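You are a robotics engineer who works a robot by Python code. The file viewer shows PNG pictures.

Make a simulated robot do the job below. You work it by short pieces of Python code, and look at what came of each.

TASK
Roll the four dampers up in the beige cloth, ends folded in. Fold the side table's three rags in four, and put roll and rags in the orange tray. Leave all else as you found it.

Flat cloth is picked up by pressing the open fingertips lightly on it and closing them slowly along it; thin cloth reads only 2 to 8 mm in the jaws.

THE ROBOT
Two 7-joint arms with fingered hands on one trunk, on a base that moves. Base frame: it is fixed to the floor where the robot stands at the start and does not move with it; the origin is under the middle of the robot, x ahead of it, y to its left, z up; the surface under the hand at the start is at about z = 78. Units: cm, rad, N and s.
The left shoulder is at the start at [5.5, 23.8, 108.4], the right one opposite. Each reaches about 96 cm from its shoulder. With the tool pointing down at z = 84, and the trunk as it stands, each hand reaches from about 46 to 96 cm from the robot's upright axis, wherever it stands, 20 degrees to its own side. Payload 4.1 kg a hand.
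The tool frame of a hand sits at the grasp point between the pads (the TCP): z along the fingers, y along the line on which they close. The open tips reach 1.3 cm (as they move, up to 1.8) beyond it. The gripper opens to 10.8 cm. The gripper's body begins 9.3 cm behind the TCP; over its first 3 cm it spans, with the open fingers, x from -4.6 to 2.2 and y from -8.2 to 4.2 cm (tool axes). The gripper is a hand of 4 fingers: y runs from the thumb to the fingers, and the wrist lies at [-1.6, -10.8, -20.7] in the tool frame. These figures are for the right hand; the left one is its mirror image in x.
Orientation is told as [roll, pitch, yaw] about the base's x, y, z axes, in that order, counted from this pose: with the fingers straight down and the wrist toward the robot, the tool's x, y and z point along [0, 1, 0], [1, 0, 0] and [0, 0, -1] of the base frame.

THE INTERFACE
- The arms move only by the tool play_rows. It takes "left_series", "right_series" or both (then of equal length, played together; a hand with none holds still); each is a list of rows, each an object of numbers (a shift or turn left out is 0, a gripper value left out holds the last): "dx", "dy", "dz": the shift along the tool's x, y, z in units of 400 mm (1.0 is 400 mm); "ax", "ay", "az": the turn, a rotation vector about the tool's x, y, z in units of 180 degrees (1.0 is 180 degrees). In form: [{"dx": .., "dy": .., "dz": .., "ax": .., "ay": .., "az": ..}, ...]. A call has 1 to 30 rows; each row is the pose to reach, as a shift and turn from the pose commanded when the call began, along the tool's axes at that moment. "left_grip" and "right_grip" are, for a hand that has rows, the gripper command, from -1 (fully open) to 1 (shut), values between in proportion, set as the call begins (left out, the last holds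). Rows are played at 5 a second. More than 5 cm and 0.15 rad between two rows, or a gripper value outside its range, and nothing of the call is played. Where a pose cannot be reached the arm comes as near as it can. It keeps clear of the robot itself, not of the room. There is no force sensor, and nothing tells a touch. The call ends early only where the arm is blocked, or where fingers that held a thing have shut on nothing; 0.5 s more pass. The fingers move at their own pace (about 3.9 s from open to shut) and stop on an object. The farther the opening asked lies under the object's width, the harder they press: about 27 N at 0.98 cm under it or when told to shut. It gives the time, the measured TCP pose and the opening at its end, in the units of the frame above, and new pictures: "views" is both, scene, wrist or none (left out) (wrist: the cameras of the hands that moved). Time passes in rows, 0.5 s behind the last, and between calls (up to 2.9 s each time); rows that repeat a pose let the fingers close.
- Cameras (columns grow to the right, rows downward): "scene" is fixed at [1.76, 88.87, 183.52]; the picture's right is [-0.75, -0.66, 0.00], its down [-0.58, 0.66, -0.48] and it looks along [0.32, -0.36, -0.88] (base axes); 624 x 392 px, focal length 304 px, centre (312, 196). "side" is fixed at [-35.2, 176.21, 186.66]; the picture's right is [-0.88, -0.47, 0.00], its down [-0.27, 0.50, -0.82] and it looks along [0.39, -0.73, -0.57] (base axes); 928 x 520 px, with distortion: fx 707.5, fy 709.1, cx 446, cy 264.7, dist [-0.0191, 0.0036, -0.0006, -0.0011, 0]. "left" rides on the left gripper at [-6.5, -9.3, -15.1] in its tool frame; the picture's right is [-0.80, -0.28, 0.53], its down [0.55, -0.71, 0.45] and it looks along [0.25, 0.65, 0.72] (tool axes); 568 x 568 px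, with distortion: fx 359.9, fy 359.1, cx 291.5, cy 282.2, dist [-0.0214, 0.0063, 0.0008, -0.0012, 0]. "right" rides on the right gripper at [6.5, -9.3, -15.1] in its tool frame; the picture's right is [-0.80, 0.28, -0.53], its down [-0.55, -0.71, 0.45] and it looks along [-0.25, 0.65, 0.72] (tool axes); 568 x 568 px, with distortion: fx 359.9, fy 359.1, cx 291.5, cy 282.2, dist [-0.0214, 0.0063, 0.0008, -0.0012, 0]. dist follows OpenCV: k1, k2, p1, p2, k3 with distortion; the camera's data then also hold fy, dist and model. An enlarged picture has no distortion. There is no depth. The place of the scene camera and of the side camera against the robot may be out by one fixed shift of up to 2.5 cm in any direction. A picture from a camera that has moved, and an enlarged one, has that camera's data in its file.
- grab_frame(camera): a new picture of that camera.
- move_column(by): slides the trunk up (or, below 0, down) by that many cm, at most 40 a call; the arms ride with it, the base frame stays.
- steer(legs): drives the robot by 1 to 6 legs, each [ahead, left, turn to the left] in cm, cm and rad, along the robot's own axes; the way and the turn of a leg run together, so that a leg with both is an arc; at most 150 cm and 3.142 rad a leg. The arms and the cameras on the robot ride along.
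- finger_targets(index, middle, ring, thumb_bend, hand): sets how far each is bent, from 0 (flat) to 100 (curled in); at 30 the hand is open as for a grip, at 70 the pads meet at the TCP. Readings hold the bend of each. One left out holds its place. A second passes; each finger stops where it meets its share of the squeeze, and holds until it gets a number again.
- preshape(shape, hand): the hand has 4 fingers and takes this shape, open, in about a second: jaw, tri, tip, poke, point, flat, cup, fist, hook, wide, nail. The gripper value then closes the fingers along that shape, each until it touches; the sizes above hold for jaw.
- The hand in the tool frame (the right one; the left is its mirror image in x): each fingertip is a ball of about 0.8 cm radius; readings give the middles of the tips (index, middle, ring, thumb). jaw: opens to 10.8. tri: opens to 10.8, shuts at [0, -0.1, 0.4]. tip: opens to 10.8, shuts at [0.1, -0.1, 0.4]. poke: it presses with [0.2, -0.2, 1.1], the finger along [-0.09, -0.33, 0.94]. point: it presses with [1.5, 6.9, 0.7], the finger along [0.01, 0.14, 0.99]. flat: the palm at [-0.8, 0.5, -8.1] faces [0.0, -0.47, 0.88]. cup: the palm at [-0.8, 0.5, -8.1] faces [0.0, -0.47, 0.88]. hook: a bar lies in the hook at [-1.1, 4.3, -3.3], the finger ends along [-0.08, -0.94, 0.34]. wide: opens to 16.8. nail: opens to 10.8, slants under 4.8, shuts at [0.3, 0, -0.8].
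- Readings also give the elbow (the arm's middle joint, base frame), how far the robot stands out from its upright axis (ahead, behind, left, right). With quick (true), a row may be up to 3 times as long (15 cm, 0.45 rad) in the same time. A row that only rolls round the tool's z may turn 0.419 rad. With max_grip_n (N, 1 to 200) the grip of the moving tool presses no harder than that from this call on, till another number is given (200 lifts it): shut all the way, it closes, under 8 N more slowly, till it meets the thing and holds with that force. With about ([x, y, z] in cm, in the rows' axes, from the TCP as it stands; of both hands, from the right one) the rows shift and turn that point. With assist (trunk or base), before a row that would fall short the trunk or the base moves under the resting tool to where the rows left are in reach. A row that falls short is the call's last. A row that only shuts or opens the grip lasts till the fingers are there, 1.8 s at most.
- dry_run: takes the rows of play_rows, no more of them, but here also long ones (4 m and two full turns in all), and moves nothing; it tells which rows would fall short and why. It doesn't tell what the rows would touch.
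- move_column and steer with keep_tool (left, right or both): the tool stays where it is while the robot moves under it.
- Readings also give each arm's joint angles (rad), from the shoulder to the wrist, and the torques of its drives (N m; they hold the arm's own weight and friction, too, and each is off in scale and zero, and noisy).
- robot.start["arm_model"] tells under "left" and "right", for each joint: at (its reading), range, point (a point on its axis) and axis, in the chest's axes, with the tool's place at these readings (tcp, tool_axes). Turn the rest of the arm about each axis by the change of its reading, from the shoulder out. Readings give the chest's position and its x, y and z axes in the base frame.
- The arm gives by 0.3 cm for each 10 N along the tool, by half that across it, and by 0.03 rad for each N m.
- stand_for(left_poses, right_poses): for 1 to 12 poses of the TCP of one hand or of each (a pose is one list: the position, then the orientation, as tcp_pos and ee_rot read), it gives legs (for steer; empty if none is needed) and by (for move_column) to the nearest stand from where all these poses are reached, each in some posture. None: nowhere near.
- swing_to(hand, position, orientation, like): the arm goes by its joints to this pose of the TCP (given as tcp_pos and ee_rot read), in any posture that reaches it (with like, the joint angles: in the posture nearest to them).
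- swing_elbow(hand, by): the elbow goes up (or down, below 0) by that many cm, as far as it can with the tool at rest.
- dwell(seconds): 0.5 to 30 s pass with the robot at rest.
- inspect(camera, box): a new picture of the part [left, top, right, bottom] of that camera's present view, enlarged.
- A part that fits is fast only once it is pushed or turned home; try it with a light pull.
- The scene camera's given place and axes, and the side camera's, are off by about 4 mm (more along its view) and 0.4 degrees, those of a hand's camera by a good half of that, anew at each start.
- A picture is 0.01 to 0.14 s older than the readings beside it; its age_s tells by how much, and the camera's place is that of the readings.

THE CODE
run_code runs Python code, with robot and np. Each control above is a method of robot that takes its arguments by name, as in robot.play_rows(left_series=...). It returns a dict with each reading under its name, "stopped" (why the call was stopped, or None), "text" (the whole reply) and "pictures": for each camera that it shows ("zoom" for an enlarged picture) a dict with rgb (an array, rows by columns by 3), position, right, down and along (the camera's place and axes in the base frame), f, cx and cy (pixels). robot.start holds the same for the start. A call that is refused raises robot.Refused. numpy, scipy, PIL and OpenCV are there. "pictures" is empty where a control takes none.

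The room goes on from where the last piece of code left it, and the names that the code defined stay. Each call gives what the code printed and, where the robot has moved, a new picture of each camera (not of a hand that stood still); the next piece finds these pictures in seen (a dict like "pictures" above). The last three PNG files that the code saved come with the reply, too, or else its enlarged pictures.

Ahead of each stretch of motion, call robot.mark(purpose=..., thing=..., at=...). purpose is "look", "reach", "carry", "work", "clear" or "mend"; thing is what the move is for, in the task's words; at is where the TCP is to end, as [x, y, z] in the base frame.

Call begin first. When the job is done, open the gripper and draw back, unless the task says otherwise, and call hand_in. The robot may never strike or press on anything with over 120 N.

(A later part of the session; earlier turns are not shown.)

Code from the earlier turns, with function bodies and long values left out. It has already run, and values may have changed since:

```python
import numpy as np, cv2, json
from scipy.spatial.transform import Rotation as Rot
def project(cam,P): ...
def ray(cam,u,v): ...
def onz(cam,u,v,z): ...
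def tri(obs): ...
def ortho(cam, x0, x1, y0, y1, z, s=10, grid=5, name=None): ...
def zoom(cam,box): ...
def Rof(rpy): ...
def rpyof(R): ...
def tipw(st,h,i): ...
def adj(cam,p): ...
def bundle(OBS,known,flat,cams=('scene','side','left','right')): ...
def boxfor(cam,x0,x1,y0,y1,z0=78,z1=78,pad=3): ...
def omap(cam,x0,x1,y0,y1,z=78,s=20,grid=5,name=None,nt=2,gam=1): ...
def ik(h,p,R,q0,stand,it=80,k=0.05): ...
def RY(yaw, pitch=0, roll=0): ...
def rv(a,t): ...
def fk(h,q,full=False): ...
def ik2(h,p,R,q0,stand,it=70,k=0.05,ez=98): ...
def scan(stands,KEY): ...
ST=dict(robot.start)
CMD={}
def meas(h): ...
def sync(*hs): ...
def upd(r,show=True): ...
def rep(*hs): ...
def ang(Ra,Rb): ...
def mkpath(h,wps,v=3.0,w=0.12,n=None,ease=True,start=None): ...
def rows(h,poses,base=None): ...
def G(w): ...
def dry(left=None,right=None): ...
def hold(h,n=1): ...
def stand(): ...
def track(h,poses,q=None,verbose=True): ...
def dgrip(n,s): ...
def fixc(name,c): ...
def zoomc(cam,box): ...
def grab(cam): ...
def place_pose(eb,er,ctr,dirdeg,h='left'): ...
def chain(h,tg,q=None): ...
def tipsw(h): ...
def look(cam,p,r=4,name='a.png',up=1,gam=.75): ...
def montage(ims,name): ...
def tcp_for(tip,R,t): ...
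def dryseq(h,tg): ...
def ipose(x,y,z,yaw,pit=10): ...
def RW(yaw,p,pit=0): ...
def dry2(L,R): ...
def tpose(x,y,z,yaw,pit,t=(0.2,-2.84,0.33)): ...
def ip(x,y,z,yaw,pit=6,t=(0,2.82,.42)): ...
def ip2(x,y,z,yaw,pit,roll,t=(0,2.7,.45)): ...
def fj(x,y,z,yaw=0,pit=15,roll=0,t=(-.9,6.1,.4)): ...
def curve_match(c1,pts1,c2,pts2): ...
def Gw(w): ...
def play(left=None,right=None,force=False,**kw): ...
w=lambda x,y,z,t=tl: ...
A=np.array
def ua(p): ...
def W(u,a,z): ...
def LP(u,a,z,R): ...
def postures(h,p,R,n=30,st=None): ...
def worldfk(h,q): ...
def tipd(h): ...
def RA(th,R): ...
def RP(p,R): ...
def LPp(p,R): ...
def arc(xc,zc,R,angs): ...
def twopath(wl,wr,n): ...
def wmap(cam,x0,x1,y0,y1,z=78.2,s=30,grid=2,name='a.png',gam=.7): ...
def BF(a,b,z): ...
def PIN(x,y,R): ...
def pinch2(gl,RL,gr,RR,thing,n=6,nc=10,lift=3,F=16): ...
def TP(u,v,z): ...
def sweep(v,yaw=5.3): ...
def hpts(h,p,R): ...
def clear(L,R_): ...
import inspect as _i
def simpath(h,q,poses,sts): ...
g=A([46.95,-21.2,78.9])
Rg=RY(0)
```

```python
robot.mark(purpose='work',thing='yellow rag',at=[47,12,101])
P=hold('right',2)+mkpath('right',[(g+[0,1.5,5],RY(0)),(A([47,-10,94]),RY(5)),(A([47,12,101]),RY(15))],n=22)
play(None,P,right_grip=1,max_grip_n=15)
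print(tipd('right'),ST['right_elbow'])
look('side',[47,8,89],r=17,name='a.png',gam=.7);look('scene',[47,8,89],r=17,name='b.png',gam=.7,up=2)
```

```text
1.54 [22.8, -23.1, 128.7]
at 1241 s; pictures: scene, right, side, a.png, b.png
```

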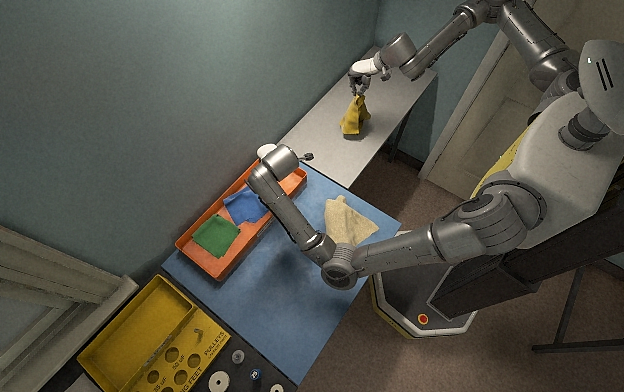

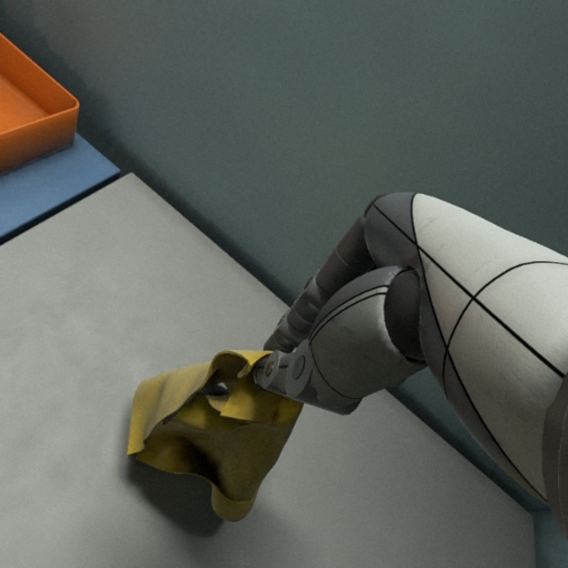

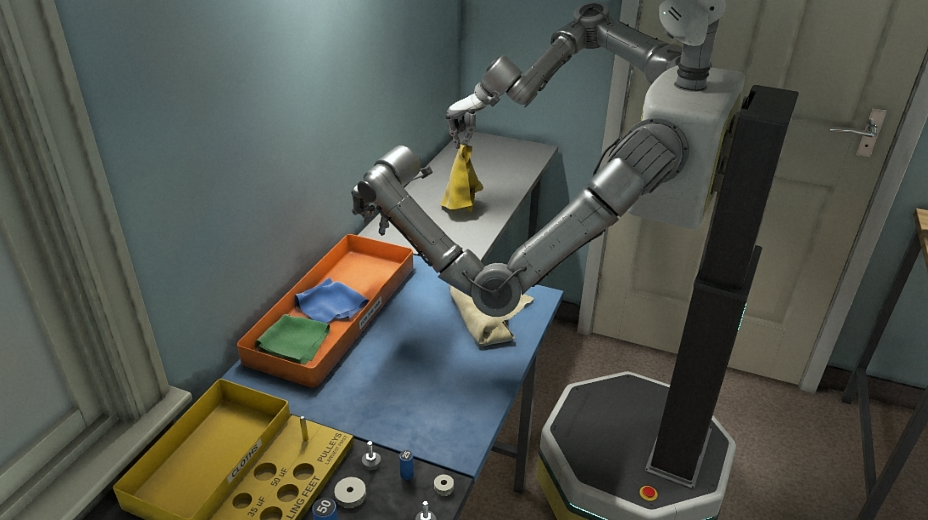

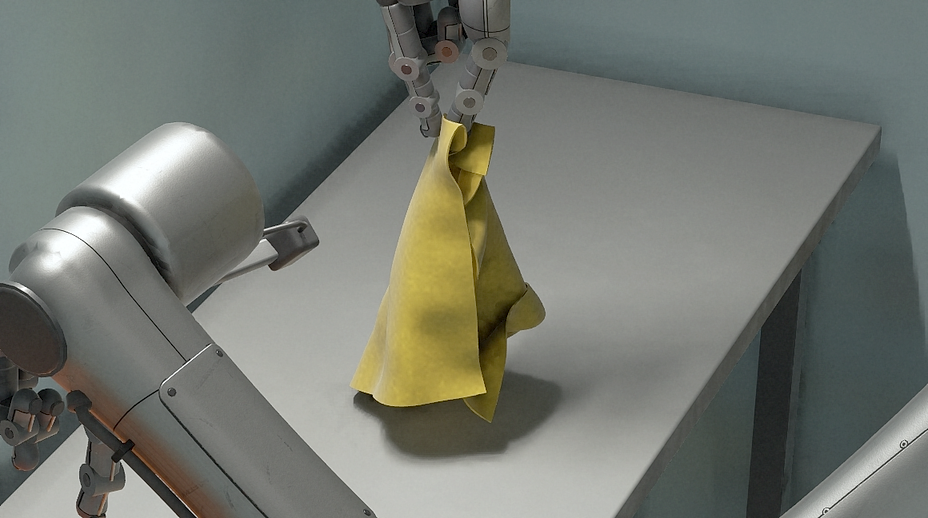

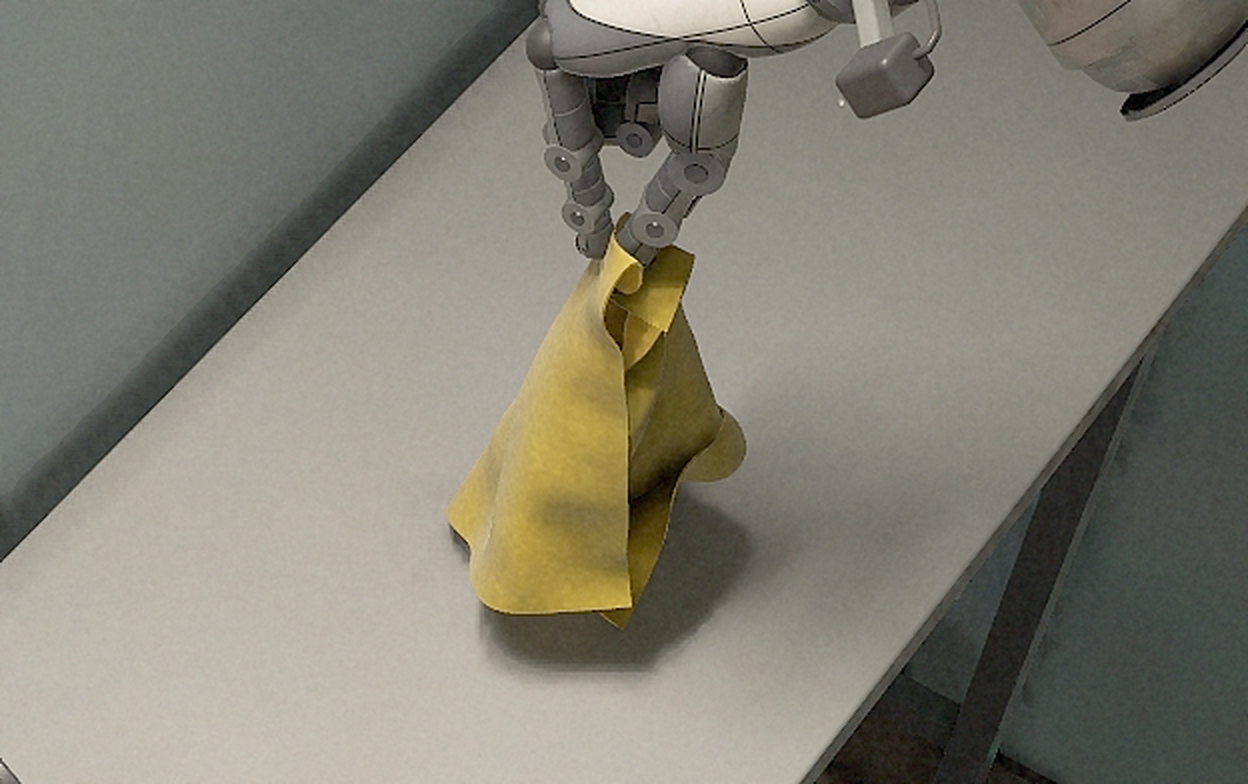

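```python
zs=look('side',[47,10,83],r=9,name='a.png',gam=.6);zc=look('scene',[47,10,83],r=9,name='b.png',gam=.6,up=2);zr=look('right',[47,12,83],r=11,name='c.png',gam=.55)
```

```text
at 1242 s; pictures: a.png, b.png, c.png
```

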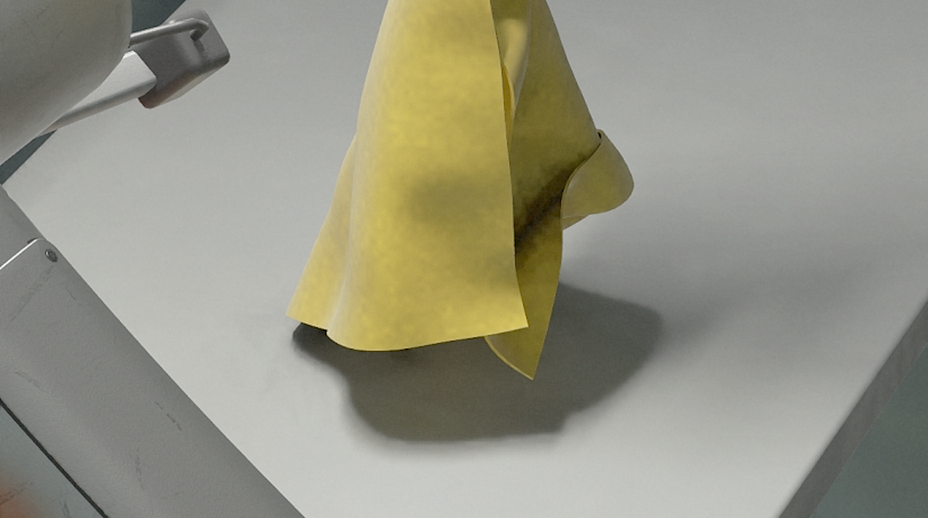

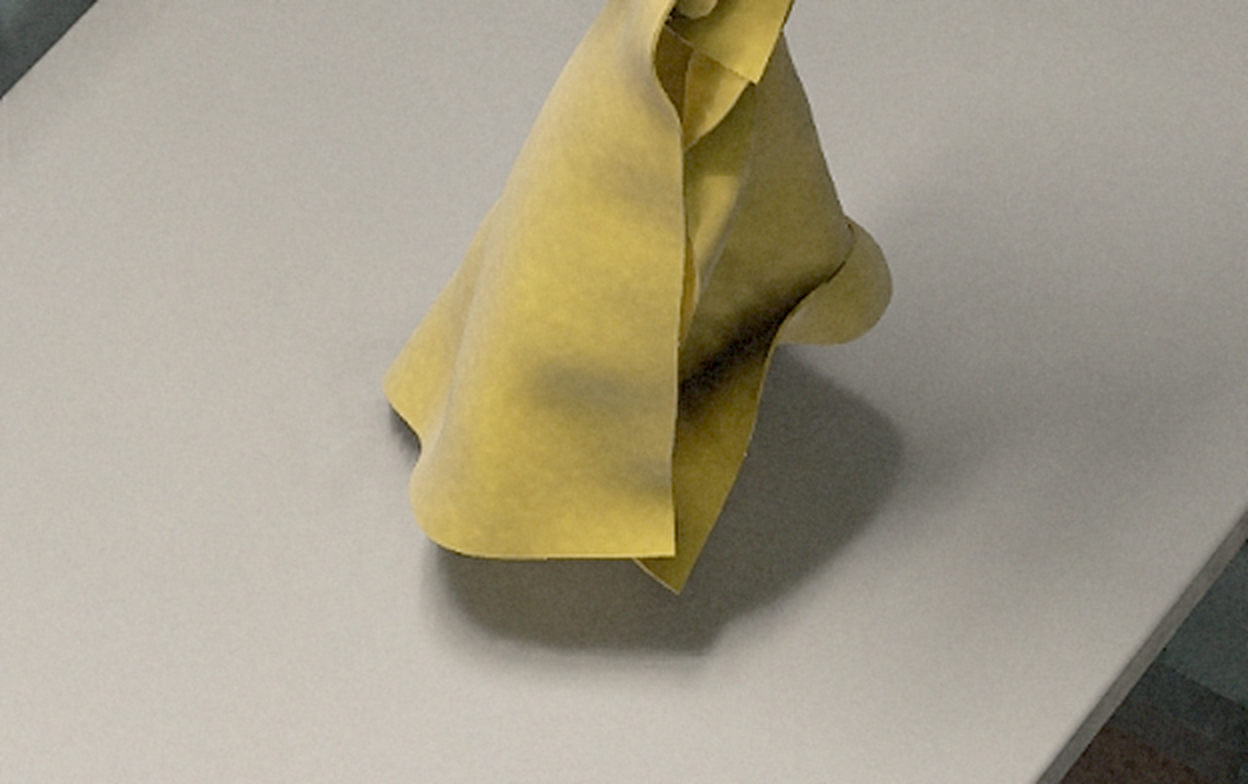

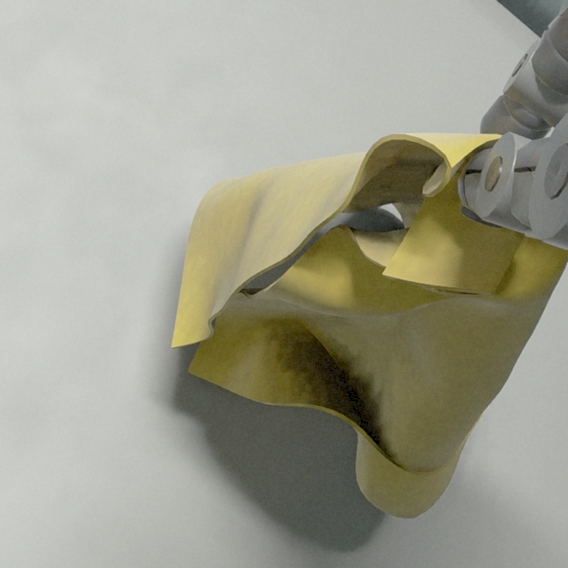

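```python
print('y4',tri([(zs,527,326),(zc,674/2,555/2),(zr,172,347)]))
print('y2',tri([(zs,533,379),(zc,680/2,593/2),(zr,189,371)]))
print('y1',tri([(zc,758/2,83/2),(zr,384,274)]))
print('left pt',tri([(zs,288,316),(zc,385/2,390/2)]))
print('flute',tri([(zs,633,187),(zc,890/2,290/2),(zr,400,517)]))
print('bulge',tri([(zs,330,338),(zc,412/2,500/2),(zr,212,190)]))
```

```text
y4 (array([42.72, 13.59, 83.15]), array([0.05, 0.03, 0.08]))
y2 (array([43.06, 12.28, 80.17]), array([0.06, 0.05, 0.11]))
y1 (array([43.8 , 12.07, 97.9 ]), array([0.03, 0.03]))
left pt (array([53.71, 11.47, 79.52]), array([0.01, 0.01]))
flute (array([43.47,  3.3 , 83.89]), array([0.13, 0.15, 0.12]))
bulge (array([48.61, 16.72, 82.68]), array([0.44, 0.56, 0.84]))
at 1242 s; pictures: none, as the robot has not moved
```

```python
np.set_printoptions(precision=2,suppress=True)
def Rz(d): return Rot.from_euler('z',d,degrees=True).as_matrix()
PR=A([50,15,113.])
for phi in (-30,-50,-70):
    D=phi-28;gl=PR+Rz(D)@A([44.6-47,14.6-12,85.6-101]);Rl=RY(phi+90,0,-80)
    f=Rz(phi)@A([1,0,0.]);pre=gl-7*f
    print('phi',phi,gl)
    path=mkpath('left',[(gl,Rl),(A([50,29,101]),RY((phi+90)*.5,0,-45)),(A([52,33,106]),RY(0,0,-8)),(A([56,33,102]),RY(0,0,-5)),(A([40,33,82]),RY(0,-25,0))],v=3,start=(pre,Rl))
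    for q,m,e in postures('left',pre,Rl,n=30)[:4]:
        print('  ',q,round(m,2),e,end=' -> ');track('left',path,q)
    track('right',mkpath('right',[(PR,RY(15+D))],n=12))
print('from now:')
for phi in (-30,-50,-70):
    D=phi-28;gl=PR+Rz(D)@A([44.6-47,14.6-12,85.6-101]);Rl=RY(phi+90,0,-80);f=Rz(phi)@A([1,0,0.]);pre=gl-9*f
    L=mkpath('left',[(pre,Rl)],n=25);R_=mkpath('right',[(PR,RY(15+D))],n=25)
    print(phi,clear(L,R_),dry2(L,R_));track('left',L)
```

```text
phi -30 [50.93 18.41 97.6 ]
   [ 0.55  0.4  -0.87  2.11  2.52  1.52 -0.56] 0.34 [12.03 55.05 93.3 ] -> left maxerr 20.04 minmargin 0.02 minelbz 85 end elbow [-5.57 52.09 85.41] q [ 0.06  0.22 -0.27  2.09  2.84  1.07 -2.73]
   [ 0.34  0.19 -0.89  1.81 -0.93 -1.26  2.7 ] 0.3 [ 4.29 48.67 87.54] -> left maxerr 0.00 minmargin 0.24 minelbz 88 end elbow [ 8.25 65.48 96.45] q [ 0.49  0.7  -1.22  1.99 -0.41 -1.3   1.55]
   [ 1.91  0.07 -2.32  1.86 -2.56  1.69  1.12] 0.24 [ 26.35  30.17 131.89] -> left maxerr 26.63 minmargin 0.02 minelbz 128 end elbow [ 29.22  40.5  128.35] q [ 1.74  0.3  -2.43  2.   -2.84  1.41 -0.35]
   [ 1.32  0.5  -2.03  1.97 -0.12 -1.89 -2.51] 0.11 [ 27.68  51.88 115.67] -> left maxerr 42.52 minmargin 0.02 minelbz 116 end elbow [ 29.05  41.72 130.58] q [ 1.79  0.34 -2.55  2.12  0.05 -1.4  -2.98]
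right maxerr 0.00 minmargin 0.25 minelbz 129 end elbow [ 27.01 -10.17 135.51] q [ 1.77  0.65 -1.49  1.74  1.3  -1.76  2.16]
phi -50 [52.04 17.89 97.6 ]
   [ 0.28  0.29 -0.7   1.86 -0.62 -0.77  2.45] 0.55 [ 2.58 52.8  87.6 ] -> left maxerr 0.00 minmargin 0.45 minelbz 88 end elbow [11.36 66.45 99.73] q [ 0.61  0.76 -1.38  2.   -0.37 -1.33  1.69]
   [ 1.24  0.75 -1.96  1.91 -0.49 -1.35 -2.58] 0.42 [ 24.58  61.12 116.33] -> left maxerr 40.34 minmargin 0.02 minelbz 116 end elbow [ 29.05  41.72 130.58] q [ 1.79  0.34 -2.55  2.12  0.05 -1.4  -2.98]
   [ 0.1  -0.2  -0.34  1.91 -0.33 -0.64  1.61] 0.2 [-4.46 35.84 85.86] -> left maxerr 0.00 minmargin 0.07 minelbz 86 end elbow [ 0.   59.33 88.9 ] q [ 0.22  0.47 -0.87  1.97 -0.48 -1.17  1.15]
   [ 0.68  0.69 -0.92  2.07  2.82  1.09 -0.41] 0.04 [ 14.66  64.14 100.9 ] -> left maxerr 46.19 minmargin 0.02 minelbz 101 end elbow [ 19.24  65.8  109.4 ] q [ 0.94  0.82 -1.4   2.12  2.84  1.44 -1.45]
right maxerr 0.00 minmargin 0.08 minelbz 129 end elbow [ 27.77  -6.58 134.84] q [ 1.78  0.55 -1.46  1.59  1.42 -1.93  2.41]
phi -70 [52.91 17.01 97.6 ]
   [ 0.38  0.43 -0.64  1.81 -0.01 -0.45  2.05] 0.71 [ 6.35 57.73 90.81] -> left maxerr 0.00 minmargin 0.48 minelbz 90 end elbow [ 13.59  66.71 102.23] q [ 0.71  0.79 -1.49  2.01 -0.35 -1.36  1.79]
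   [ 1.15  0.88 -1.76  1.66 -0.91 -0.71 -2.38] 0.62 [ 21.54  65.95 115.8 ] -> left maxerr 43.00 minmargin 0.02 minelbz 115 end elbow [ 29.05  41.72 130.58] q [ 1.79  0.34 -2.55  2.12  0.05 -1.4  -2.98]
   [ 0.43  0.52 -0.42  1.68 -2.49  0.4  -1.66] 0.37 [ 8.47 60.86 93.52] -> left maxerr 12.32 minmargin 0.02 minelbz 93 end elbow [ 28.41  53.12 123.55] q [ 1.51  0.6  -2.09  2.05 -2.84  1.47 -0.78]
   [ 1.2   0.9  -1.56  1.92  2.68  0.77  0.28] 0.19 [ 22.33  65.61 118.28] -> left maxerr 46.23 minmargin 0.02 minelbz 109 end elbow [ 19.19  65.82 109.33] q [ 0.94  0.82 -1.4   2.12  2.84  1.44 -1.45]
right maxerr 0.07 minmargin 0.02 minelbz 129 end elbow [ 27.64  -2.73 136.14] q [ 1.84  0.47 -1.54  1.4   1.63 -1.99  2.65]
from now:
-30 (np.float64(15.6), 24) left hand would fall short: row 11, 12, 13, 14, 15, 16, 17, 18, 19, 20, 21, 22, 23, 24, 25 (row 11: the arm would meet the robot's body; short by 1.0 cm and 0.052 rad; another posture of the arm reaches the last pose; with assist the robot looks for a place from which the rows are in reach)
left maxerr 42.67 minmargin 0.02 minelbz 87 end elbow [-12.77  31.15  86.77] q [-0.15 -0.38  0.23  2.03 -2.68  0.42  2.98]
-50 (np.float64(15.6), 24) left hand would fall short: row 13, 14, 15, 16, 17, 18, 19, 20, 21, 22, 23, 24, 25 (row 13: the arm would meet the robot's body; short by 1.3 cm and 0.07 rad; another posture of the arm reaches the last pose; with assist the robot looks for a place from which the rows are in reach)
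left maxerr 39.21 minmargin 0.02 minelbz 88 end elbow [-0.47 31.61 88.04] q [ 0.25 -0.38  0.63  2.04 -2.64  0.95  2.98]
-70 (np.float64(15.6), 24) left hand would fall short: row 15, 16, 17, 18, 19, 20, 21, 22, 23, 24, 25 (row 15: the arm would meet the robot's body; short by 0.4 cm and 0.017 rad; another posture of the arm reaches the last pose; with assist the robot looks for a place from which the rows are in reach)
left maxerr 23.54 minmargin 0.02 minelbz 91 end elbow [ 8.06 30.93 91.9 ] q [ 0.55 -0.38  0.94  1.76 -2.49  1.29  2.98]
at 1242 s; pictures: scene, side
```

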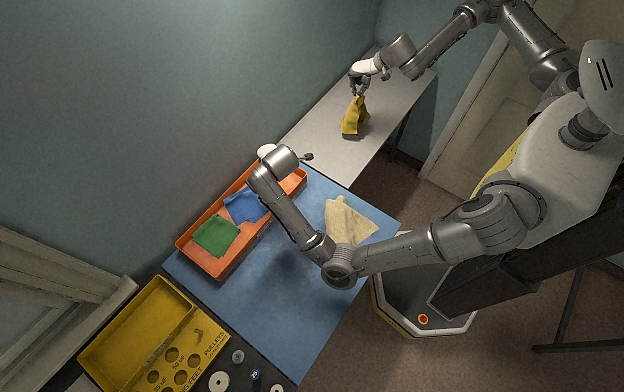

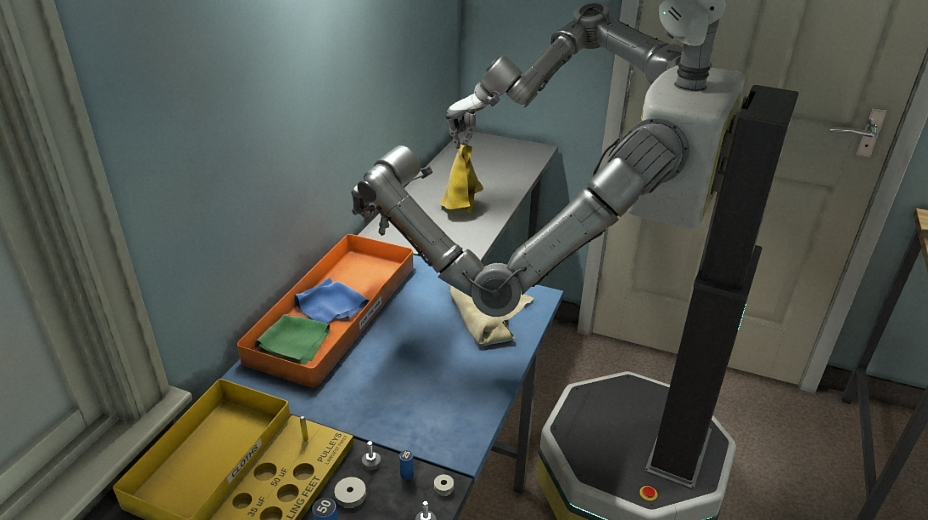

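```python
def jpath(h,q0,q1,n=12):
    x,y,th,zc=stand();Rb=Rz(np.degrees(th));out=[]
    for t in np.linspace(0,1,n):
        P,RR,pts,axs=fk(h,A(q0)+(A(q1)-A(q0))*t,True)
        out.append((Rb@P+[x,y,zc],Rb@RR,pts@Rb.T+[x,y,zc]))
    return out
for phi,z,tilt in [(-45,120,-72),(-55,120,-72),(-55,122,-65),(-45,122,-65)]:
    PR=A([50,15,z]);D=phi-28;gl=PR+Rz(D)@A([44.6-47,14.6-12,85.6-101]);Rl=RY(phi+90,0,tilt)
    f=Rz(phi)@A([1,0,0.]);pre=gl-9*f
    best=None
    for s in np.linspace(0,1,6):
        q0=A([.38,.43,-.64,1.81,-.3,-.6,2.05])+s*A([.5,.4,-.8,0,-.4,-.3,.9])
        q,e,m,pts=ik2('left',pre,Rl,q0,stand(),it=40,k=0,ez=0)
        print(phi,z,tilt,q,round(e,2),round(m,2),pts[3])
    for pit in (0,-20): track('right',mkpath('right',[(PR,RY(15+D,pit))],n=12))
```

```text
-45 120 -72 [ 0.36  0.21 -0.66  2.11 -0.45 -1.21  2.12] 0.0 0.4 [ 5.43 49.59 88.15]
-45 120 -72 [ 0.44  0.35 -0.77  2.12 -0.44 -1.27  2.29] 0.0 0.4 [ 8.19 54.11 90.52]
-45 120 -72 [ 0.53  0.47 -0.89  2.13 -0.41 -1.32  2.47] 0.0 0.39 [11.   57.91 93.72]
-45 120 -72 [ 0.63  0.58 -1.02  2.14 -0.38 -1.36  2.64] 0.0 0.37 [13.73 60.85 97.51]
-45 120 -72 [ 0.74  0.67 -1.16  2.15 -0.35 -1.4   2.79] 0.0 0.21 [ 16.24  62.88 101.61]
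-45 120 -72 [ 0.86  0.74 -1.3   2.16 -0.32 -1.43  2.94] 0.0 0.06 [ 18.44  64.05 105.73]
right maxerr 0.00 minmargin 0.08 minelbz 129 end elbow [ 26.26  -6.76 139.41] q [ 1.89  0.59 -1.46  1.57  1.48 -1.92  2.27]
right maxerr 0.11 minmargin 0.02 minelbz 129 end elbow [ 25.65  -2.19 141.46] q [ 1.99  0.49 -1.68  1.63  1.37 -1.99  2.37]
-55 120 -72 [ 0.41  0.39 -0.65  2.11 -0.21 -1.06  2.13] 0.0 0.41 [ 7.62 55.96 90.81]
-55 120 -72 [ 0.48  0.51 -0.76  2.11 -0.23 -1.06  2.3 ] 0.0 0.41 [ 9.59 59.69 93.61]
-55 120 -72 [ 0.56  0.62 -0.88  2.11 -0.25 -1.07  2.48] 0.0 0.41 [11.66 62.83 97.05]
-55 120 -72 [ 0.66  0.72 -1.01  2.11 -0.27 -1.08  2.66] 0.0 0.34 [ 13.74  65.25 100.93]
-55 120 -72 [ 0.77  0.81 -1.16  2.11 -0.28 -1.1   2.83] 0.0 0.17 [ 15.76  66.91 105.14]
-55 120 -72 [ 0.89  0.87 -1.31  2.11 -0.3  -1.11  2.98] 0.0 0.02 [ 17.56  67.76 109.23]
right maxerr 0.02 minmargin 0.02 minelbz 129 end elbow [ 26.42  -4.85 139.44] q [ 1.9   0.55 -1.47  1.48  1.54 -1.99  2.39]
right maxerr 0.10 minmargin 0.02 minelbz 129 end elbow [ 24.81   1.45 142.78] q [ 2.06  0.41 -1.78  1.49  1.54 -1.99  2.45]
-55 122 -65 [ 0.53  0.44 -0.68  2.16 -0.09 -1.27  2.09] 0.0 0.35 [11.65 57.1  93.83]
-55 122 -65 [ 0.6   0.56 -0.79  2.17 -0.08 -1.26  2.26] 0.0 0.35 [13.36 60.6  97.03]
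-55 122 -65 [ 0.68  0.67 -0.91  2.17 -0.07 -1.24  2.42] 0.0 0.34 [ 15.04  63.43 100.71]
-55 122 -65 [ 0.78  0.76 -1.04  2.18 -0.07 -1.23  2.57] 0.0 0.34 [ 16.62  65.53 104.7 ]
-55 122 -65 [ 0.89  0.84 -1.18  2.18 -0.08 -1.21  2.72] 0.0 0.28 [ 18.09  66.93 108.89]
-55 122 -65 [ 1.01  0.91 -1.33  2.18 -0.08 -1.2   2.87] 0.0 0.13 [ 19.42  67.64 113.14]
right maxerr 0.03 minmargin 0.02 minelbz 129 end elbow [ 25.84  -4.45 140.89] q [ 1.95  0.55 -1.48  1.45  1.57 -1.99  2.36]
right maxerr 0.10 minmargin 0.02 minelbz 129 end elbow [ 24.16   1.67 143.98] q [ 2.09  0.42 -1.79  1.47  1.56 -1.99  2.41]
-45 122 -65 [ 0.49  0.26 -0.69  2.16 -0.33 -1.45  2.07] 0.0 0.35 [10.15 50.67 90.85]
-45 122 -65 [ 0.56  0.39 -0.8   2.17 -0.29 -1.48  2.24] 0.0 0.34 [12.56 54.76 93.59]
-45 122 -65 [ 0.65  0.51 -0.91  2.19 -0.24 -1.5   2.4 ] 0.0 0.32 [14.88 58.16 97.01]
-45 122 -65 [ 0.75  0.61 -1.03  2.2  -0.2  -1.52  2.56] 0.0 0.31 [ 17.02  60.79 100.89]
-45 122 -65 [ 0.85  0.69 -1.16  2.21 -0.16 -1.53  2.71] 0.0 0.29 [ 18.93  62.63 105.01]
-45 122 -65 [ 0.96  0.76 -1.29  2.23 -0.12 -1.53  2.85] 0.0 0.15 [ 20.58  63.73 109.18]
right maxerr 0.00 minmargin 0.07 minelbz 129 end elbow [ 25.81  -6.46 140.56] q [ 1.92  0.6  -1.45  1.54  1.5  -1.93  2.24]
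right maxerr 0.11 minmargin 0.02 minelbz 129 end elbow [ 25.06  -2.06 142.69] q [ 2.02  0.5  -1.68  1.61  1.39 -1.99  2.34]
at 1242 s; pictures: none, as the robot has not moved
```

```python
phi=-45;PR=A([49,13,120.]);D=phi-28;gl=PR+Rz(D)@A([44.6-47,14.6-12,85.6-101]);Rl=RY(phi+90,0,-72)
f=Rz(phi)@A([1,0,0.]);pre=gl-11*f+[0,0,2]
qL,e,m,pts=ik2('left',pre,Rl,A([0.63,0.58,-1.02,2.14,-0.38,-1.36,2.55]),stand(),it=40,k=0,ez=0);print(pre,qL,e,m,pts[3])
for P,RR,pts in jpath('left',ST['left_joint angles'],qL): print(P,'elb',pts[3],'wr',pts[6],'cam',hpts('left',P,RR)[0])
for pit in (0,10,20):
    R_=mkpath('right',[(PR,RY(15+D,pit))],n=16);track('right',R_);print(dry2(hold('left',16),R_))
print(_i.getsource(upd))
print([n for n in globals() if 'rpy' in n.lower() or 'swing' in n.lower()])
```

```text
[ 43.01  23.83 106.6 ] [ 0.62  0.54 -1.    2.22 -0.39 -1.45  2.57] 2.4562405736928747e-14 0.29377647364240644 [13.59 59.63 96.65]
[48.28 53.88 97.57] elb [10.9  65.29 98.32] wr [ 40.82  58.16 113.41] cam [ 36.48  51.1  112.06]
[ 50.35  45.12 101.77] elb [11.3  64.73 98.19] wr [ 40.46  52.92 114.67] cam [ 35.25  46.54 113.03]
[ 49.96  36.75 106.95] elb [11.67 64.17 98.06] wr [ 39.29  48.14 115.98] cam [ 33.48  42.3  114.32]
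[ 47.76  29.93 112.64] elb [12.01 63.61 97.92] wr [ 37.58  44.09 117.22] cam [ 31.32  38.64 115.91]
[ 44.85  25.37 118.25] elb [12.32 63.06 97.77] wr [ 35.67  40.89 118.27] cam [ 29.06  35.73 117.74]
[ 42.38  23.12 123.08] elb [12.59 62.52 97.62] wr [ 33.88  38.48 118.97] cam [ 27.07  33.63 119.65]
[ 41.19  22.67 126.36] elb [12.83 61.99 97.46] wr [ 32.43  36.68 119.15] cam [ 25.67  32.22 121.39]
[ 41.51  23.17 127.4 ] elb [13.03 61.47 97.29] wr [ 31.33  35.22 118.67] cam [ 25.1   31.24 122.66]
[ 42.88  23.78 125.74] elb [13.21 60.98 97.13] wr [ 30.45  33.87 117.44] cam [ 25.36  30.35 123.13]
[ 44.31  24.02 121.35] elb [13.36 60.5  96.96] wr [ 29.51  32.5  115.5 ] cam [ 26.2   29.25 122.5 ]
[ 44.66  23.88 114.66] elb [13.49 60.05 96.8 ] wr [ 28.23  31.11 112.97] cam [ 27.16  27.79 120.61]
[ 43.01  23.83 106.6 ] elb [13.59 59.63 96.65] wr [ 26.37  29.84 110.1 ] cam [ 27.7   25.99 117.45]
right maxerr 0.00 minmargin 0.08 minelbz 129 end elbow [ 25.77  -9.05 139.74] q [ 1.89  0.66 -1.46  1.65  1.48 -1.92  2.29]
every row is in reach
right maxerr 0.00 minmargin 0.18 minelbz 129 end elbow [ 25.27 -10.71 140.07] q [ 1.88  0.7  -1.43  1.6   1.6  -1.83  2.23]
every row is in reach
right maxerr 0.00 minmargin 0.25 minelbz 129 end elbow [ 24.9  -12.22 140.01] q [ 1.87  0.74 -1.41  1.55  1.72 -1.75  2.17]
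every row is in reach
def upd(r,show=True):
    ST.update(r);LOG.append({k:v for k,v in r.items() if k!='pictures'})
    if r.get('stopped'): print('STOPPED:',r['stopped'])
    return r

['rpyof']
at 1242 s; pictures: scene, side
```

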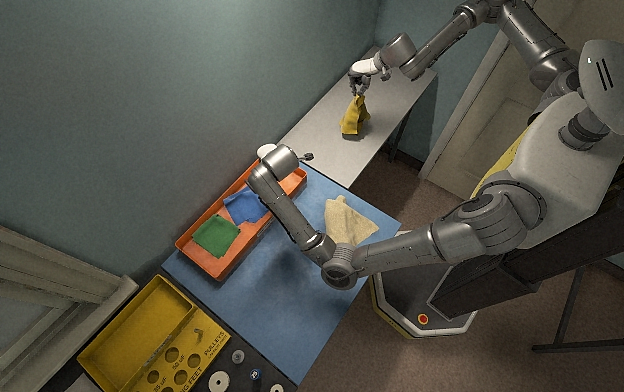

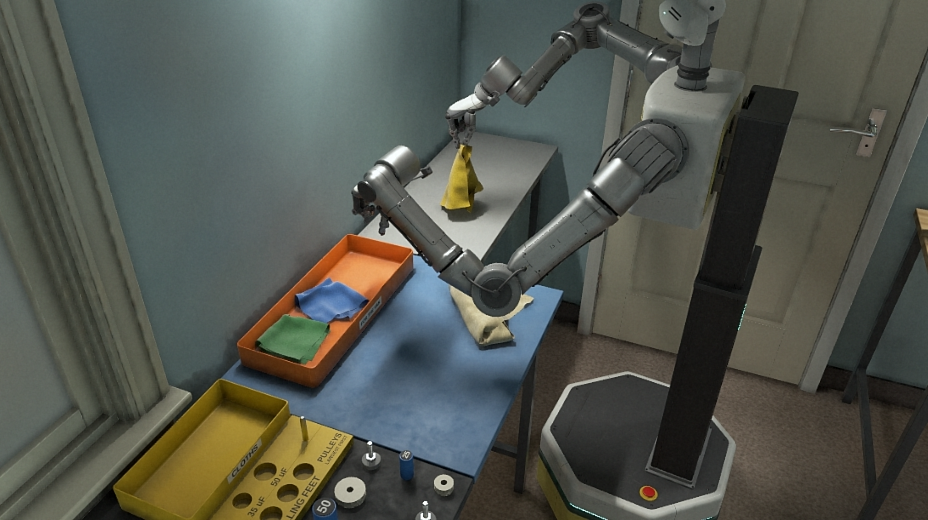

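```python
pre=gl-12*f+[0,0,2]
qL,e,m,pts=ik2('left',pre,Rl,qL,stand(),it=40,k=0,ez=0)
robot.mark(purpose='reach',thing='yellow rag',at=list(pre))
r=robot.swing_to(hand='left',position=list(pre),orientation=list(np.radians([-72,0,phi+90])),like=list(qL));upd(r);sync('left')
rep('left');print(ang(CMD['left'][1],Rl))
robot.mark(purpose='work',thing='yellow rag',at=list(PR))
R_=mkpath('right',[(A([48,12.5,112]),RY(-15,4)),(PR,RY(15+D,10))],n=18)
L=hold('left',18);print(clear(L,R_))
play(L,R_,lw=2.8)
print(tipd('right'))
zs=look('side',gl,r=10,name='a.png',gam=.6);zl=look('left',gl,r=9,name='b.png',gam=.55);zr=look('right',gl,r=9,name='c.png',gam=.55)
```

```text
left [ 42.33  24.47 106.64] cmd [ 42.33  24.47 106.64] rpy [-72.02   0.    44.81] w 4.25 elb [16.1, 63.1, 102.0] 
   tips [[0.06, 3.01, 0.51], [1.02, -0.44, -5.11], [2.66, -0.82, -6.04], [0.29, -3.13, 0.35]] 
   q [0.756, 0.675, -1.175, 2.26, -0.351, -1.508, 2.766] tq [16.28, 4.41, 5.98, 5.7, -1.9, 0.2, -0.01]
0.0034174901243892437
(np.float64(9.1), 1)
1.54
at 1251 s; pictures: scene, right, left, side, a.png, b.png, c.png
```

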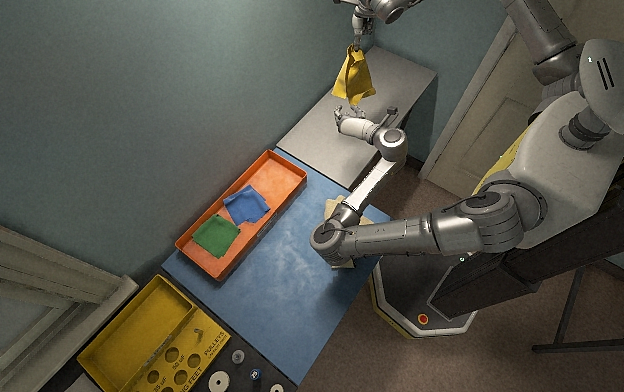

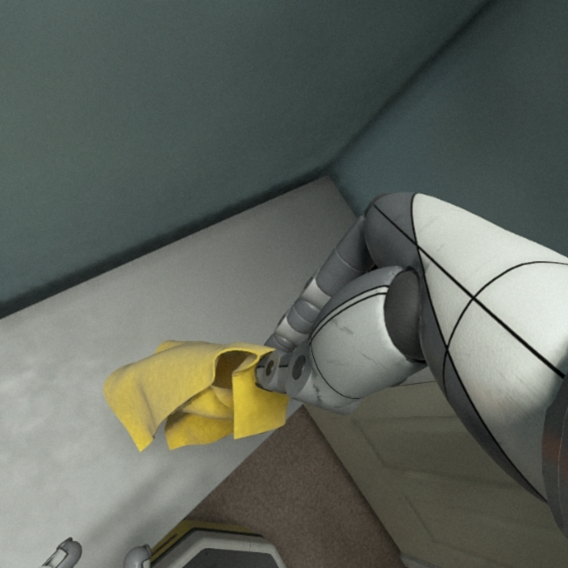

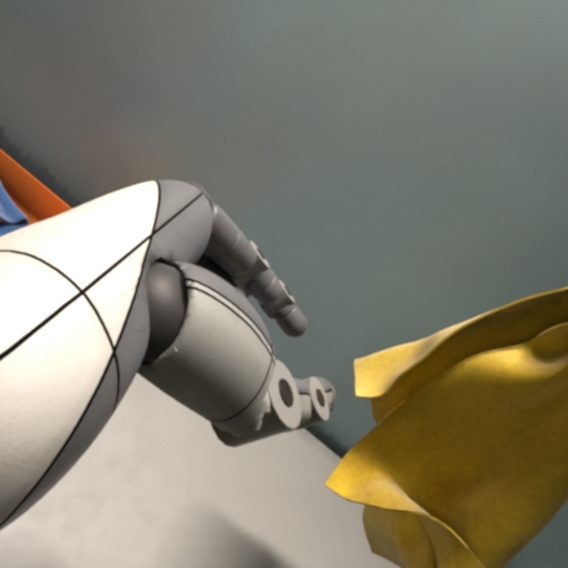

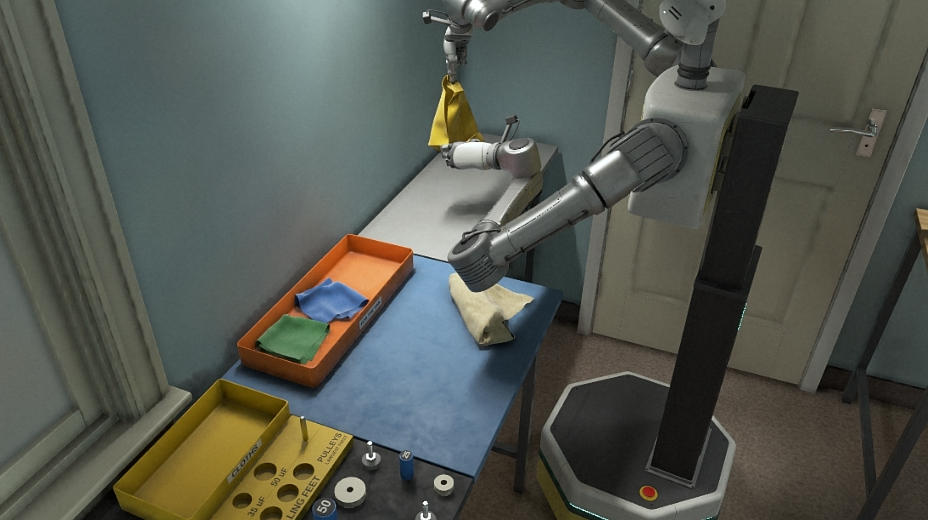

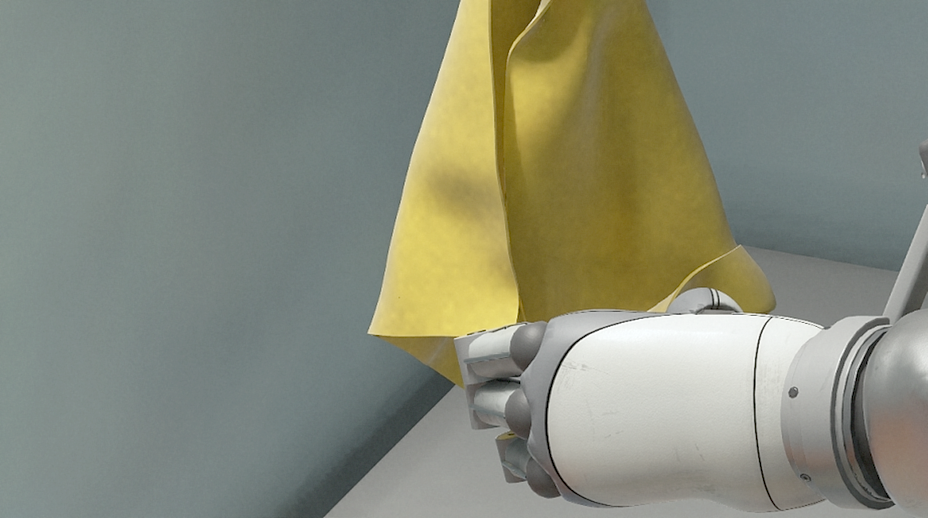

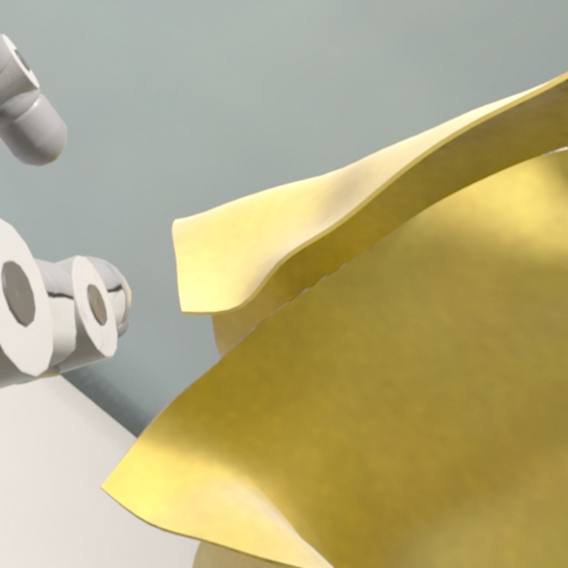

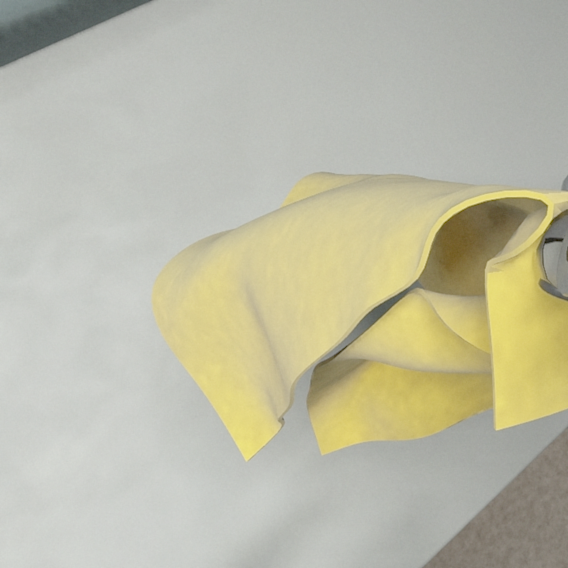

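```python
y4=tri([(zl,182,312),(zr,247,460)]);print('y4',y4)
bu=tri([(zl,175,221),(zr,154,290),(zs,368,334)]);print('bulge',bu)
print('y2',tri([(zl,102,487),(zr,322,454)]))
eA_l=[(182,312),(215,312),(245,304),(265,283),(290,255),(330,228),(380,192),(430,150),(480,120)]
eA_r=[(247,460),(265,445),(283,424),(290,400),(297,380),(320,360),(350,332),(375,305),(412,282),(425,255),(437,220)]
eB_l=[(102,487),(140,437),(175,398),(220,359),(260,322),(310,288),(360,254),(420,212),(490,173)]
eB_r=[(322,454),(314,432),(307,405),(311,380),(315,366),(345,347),(380,318),(415,288)]
print(curve_match(zl,eA_l,zr,eA_r)); print(curve_match(zl,eB_l,zr,eB_r))
```

```text
y4 (array([ 46.63,  19.07, 103.99]), array([0.17, 0.17]))
bulge (array([ 52.91,  19.31, 102.38]), array([0.12, 0.26, 0.33]))
y2 (array([44.76, 16.79, 98.89]), array([0.14, 0.14]))
[ 46.74  18.83 103.9 ] [0.01 0.01]
[ 46.99  18.19 104.49] [0.01 0.01]
[ 47.56  17.62 105.01] [0.01 0.01]
[ 47.66  17.74 105.91] [0.01 0.01]
[ 47.79  17.89 107.02] [0. 0.]
[ 48.29  17.64 108.22] [0.01 0.01]
[ 48.53  17.55 109.87] [0.03 0.03]
[ 48.76  17.52 111.56] [0.02 0.02]
[ 48.96  17.31 112.95] [0. 0.]
None
[46.1  16.21 97.51] [0. 0.]
[46.51 16.56 99.67] [0.07 0.07]
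[ 46.74  16.82 101.49] [0.08 0.08]
[ 46.86  17.05 103.53] [0. 0.]
[ 46.39  17.49 105.62] [0. 0.]
[ 48.23  16.61 106.46] [0.01 0.01]
[ 48.4   16.49 108.2 ] [0.02 0.02]
[ 48.6   16.41 110.19] [0.01 0.01]
[ 48.89  16.06 112.14] [0.01 0.01]
None
at 1251 s; pictures: none, as the robot has not moved
```

```python
p2=A([45,15,100.5])
zl=look('left',p2,r=6,name='a.png',gam=.55);zr=look('right',p2,r=6,name='b.png',gam=.55);zc=look('scene',p2,r=8,name='c.png',gam=.6,up=2)
```

```text
at 1254 s; pictures: a.png, b.png, c.png
```

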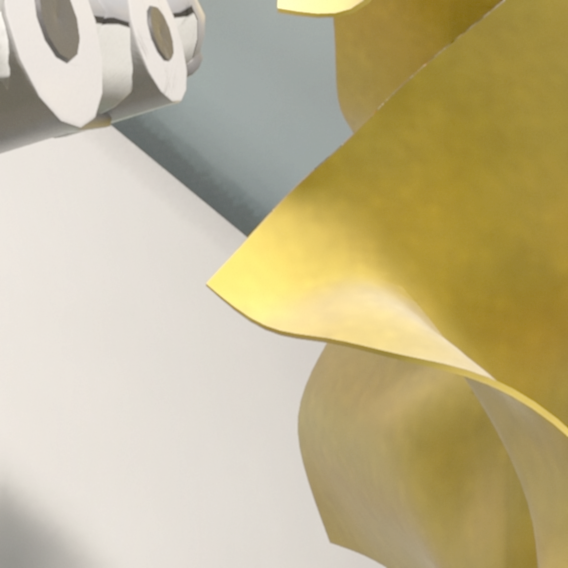

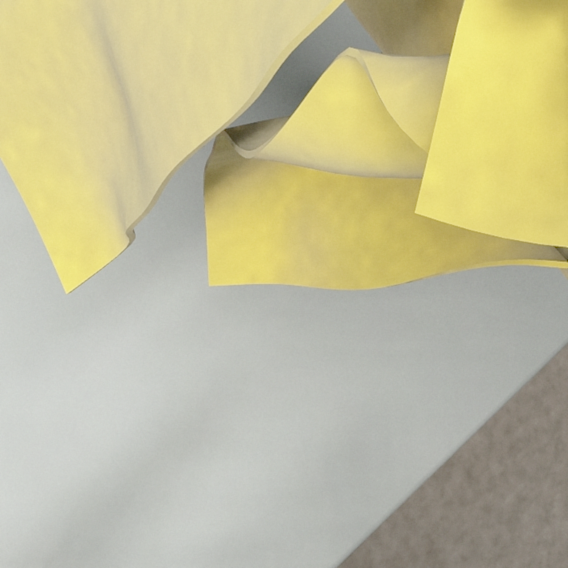

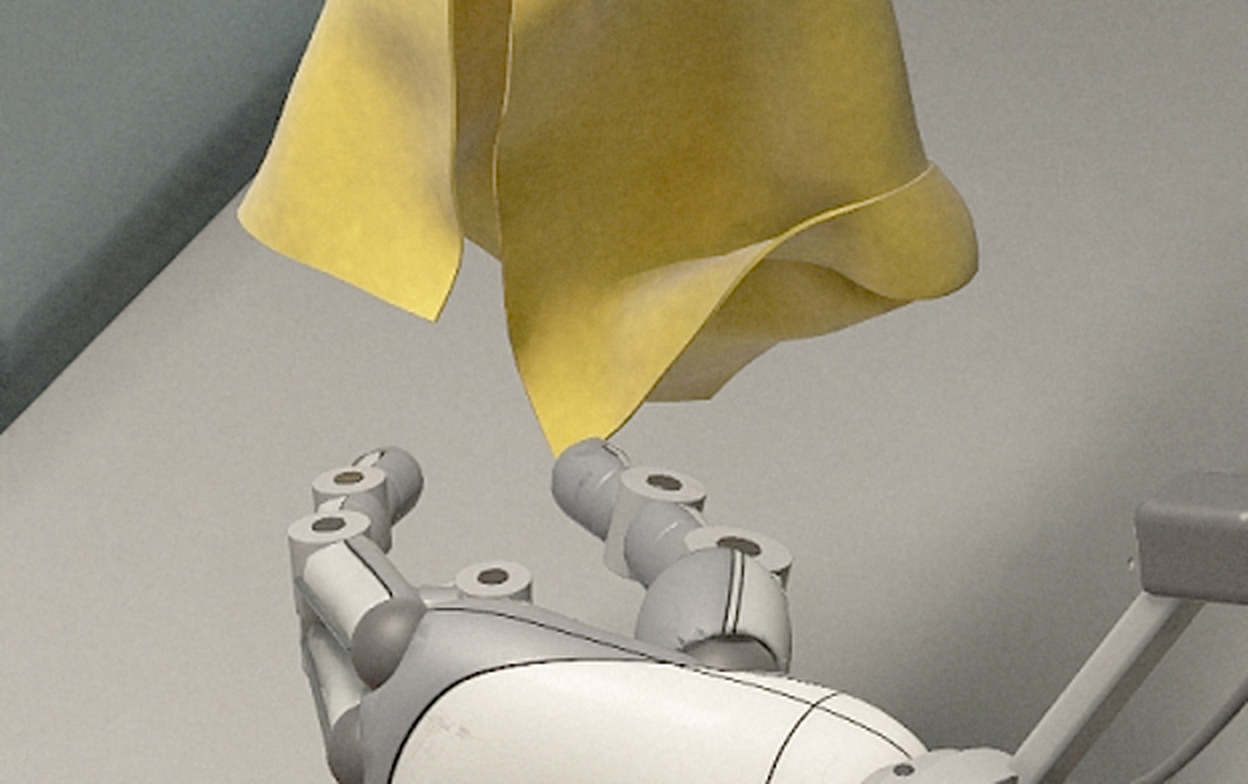

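```python
print('y2',tri([(zl,206,285),(zr,208,285),(zc,557/2,460/2)]))
eB_l=[(206,285),(248,237),(300,184),(352,135),(420,70),(500,3)]
eB_r=[(208,285),(206,245),(204,200),(206,165),(216,136),(225,128)]
eB_c=[(557/2,460/2),(535/2,405/2),(513/2,350/2),(503/2,290/2),(500/2,230/2),(495/2,160/2),(507/2,90/2)]
print('B l-c');curve_match(zl,eB_l,zc,eB_c)
eC_l=[(206,285),(240,314),(275,331),(330,340),(400,356),(480,376),(560,428)]
eC_r=[(208,285),(260,284),(320,288),(370,290),(420,279),(470,267),(520,263),(567,266)]
eC_c=[(557/2,460/2),(610/2,437/2),(660/2,380/2),(715/2,310/2),(770/2,248/2),(830/2,214/2),(890/2,195/2)]
print('C l-r');curve_match(zl,eC_l,zr,eC_r)
print('C l-c');curve_match(zl,eC_l,zc,eC_c)
print('y4',tri([(zl,277,10),(zr,67,293),(zc,436/2,321/2)]))
```

```text
y2 (array([45.8 , 16.01, 98.6 ]), array([0.33, 0.18, 0.4 ]))
B l-c
[46.9  15.   97.26] [0.02 0.02]
[47.9  14.87 98.41] [0.01 0.01]
[48.83 14.79 99.94] [0.03 0.03]
[ 49.32  14.81 101.79] [0.02 0.02]
[ 49.52  15.13 104.3 ] [0.01 0.01]
[ 49.27  15.52 107.09] [0.01 0.01]
C l-r
[45.5  15.85 98.69] [0.03 0.03]
[45.05 15.15 99.21] [0.03 0.03]
[44.68 14.66 99.91] [0.02 0.02]
[ 44.32  14.14 101.13] [0. 0.]
[ 43.99  13.42 102.39] [0.01 0.01]
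[ 43.75  12.53 103.59] [0.02 0.02]
[ 43.18  11.44 104.43] [0.02 0.02]
C l-c
[46.69 15.11 97.5 ] [0.01 0.01]
[45.74 14.68 98.51] [0. 0.]
[45.57 14.02 99.04] [0. 0.]
[ 45.03  13.62 100.45] [0.01 0.01]
[ 44.54  12.94 101.92] [0.04 0.04]
[ 43.97  12.33 103.39] [0.01 0.01]
[ 43.08  11.54 104.5 ] [0.02 0.02]
y4 (array([ 47.82,  19.05, 103.9 ]), array([0.1 , 0.14, 0.21]))
at 1254 s; pictures: none, as the robot has not moved
```

```python
zl=look('left',p2,r=6,name='a.png',gam=.55);zr=look('right',p2,r=6,name='b.png',gam=.55);zc=look('scene',p2,r=8,name='c.png',gam=.6,up=2)
```

```text
at 1255 s; pictures: a.png, b.png, c.png
```

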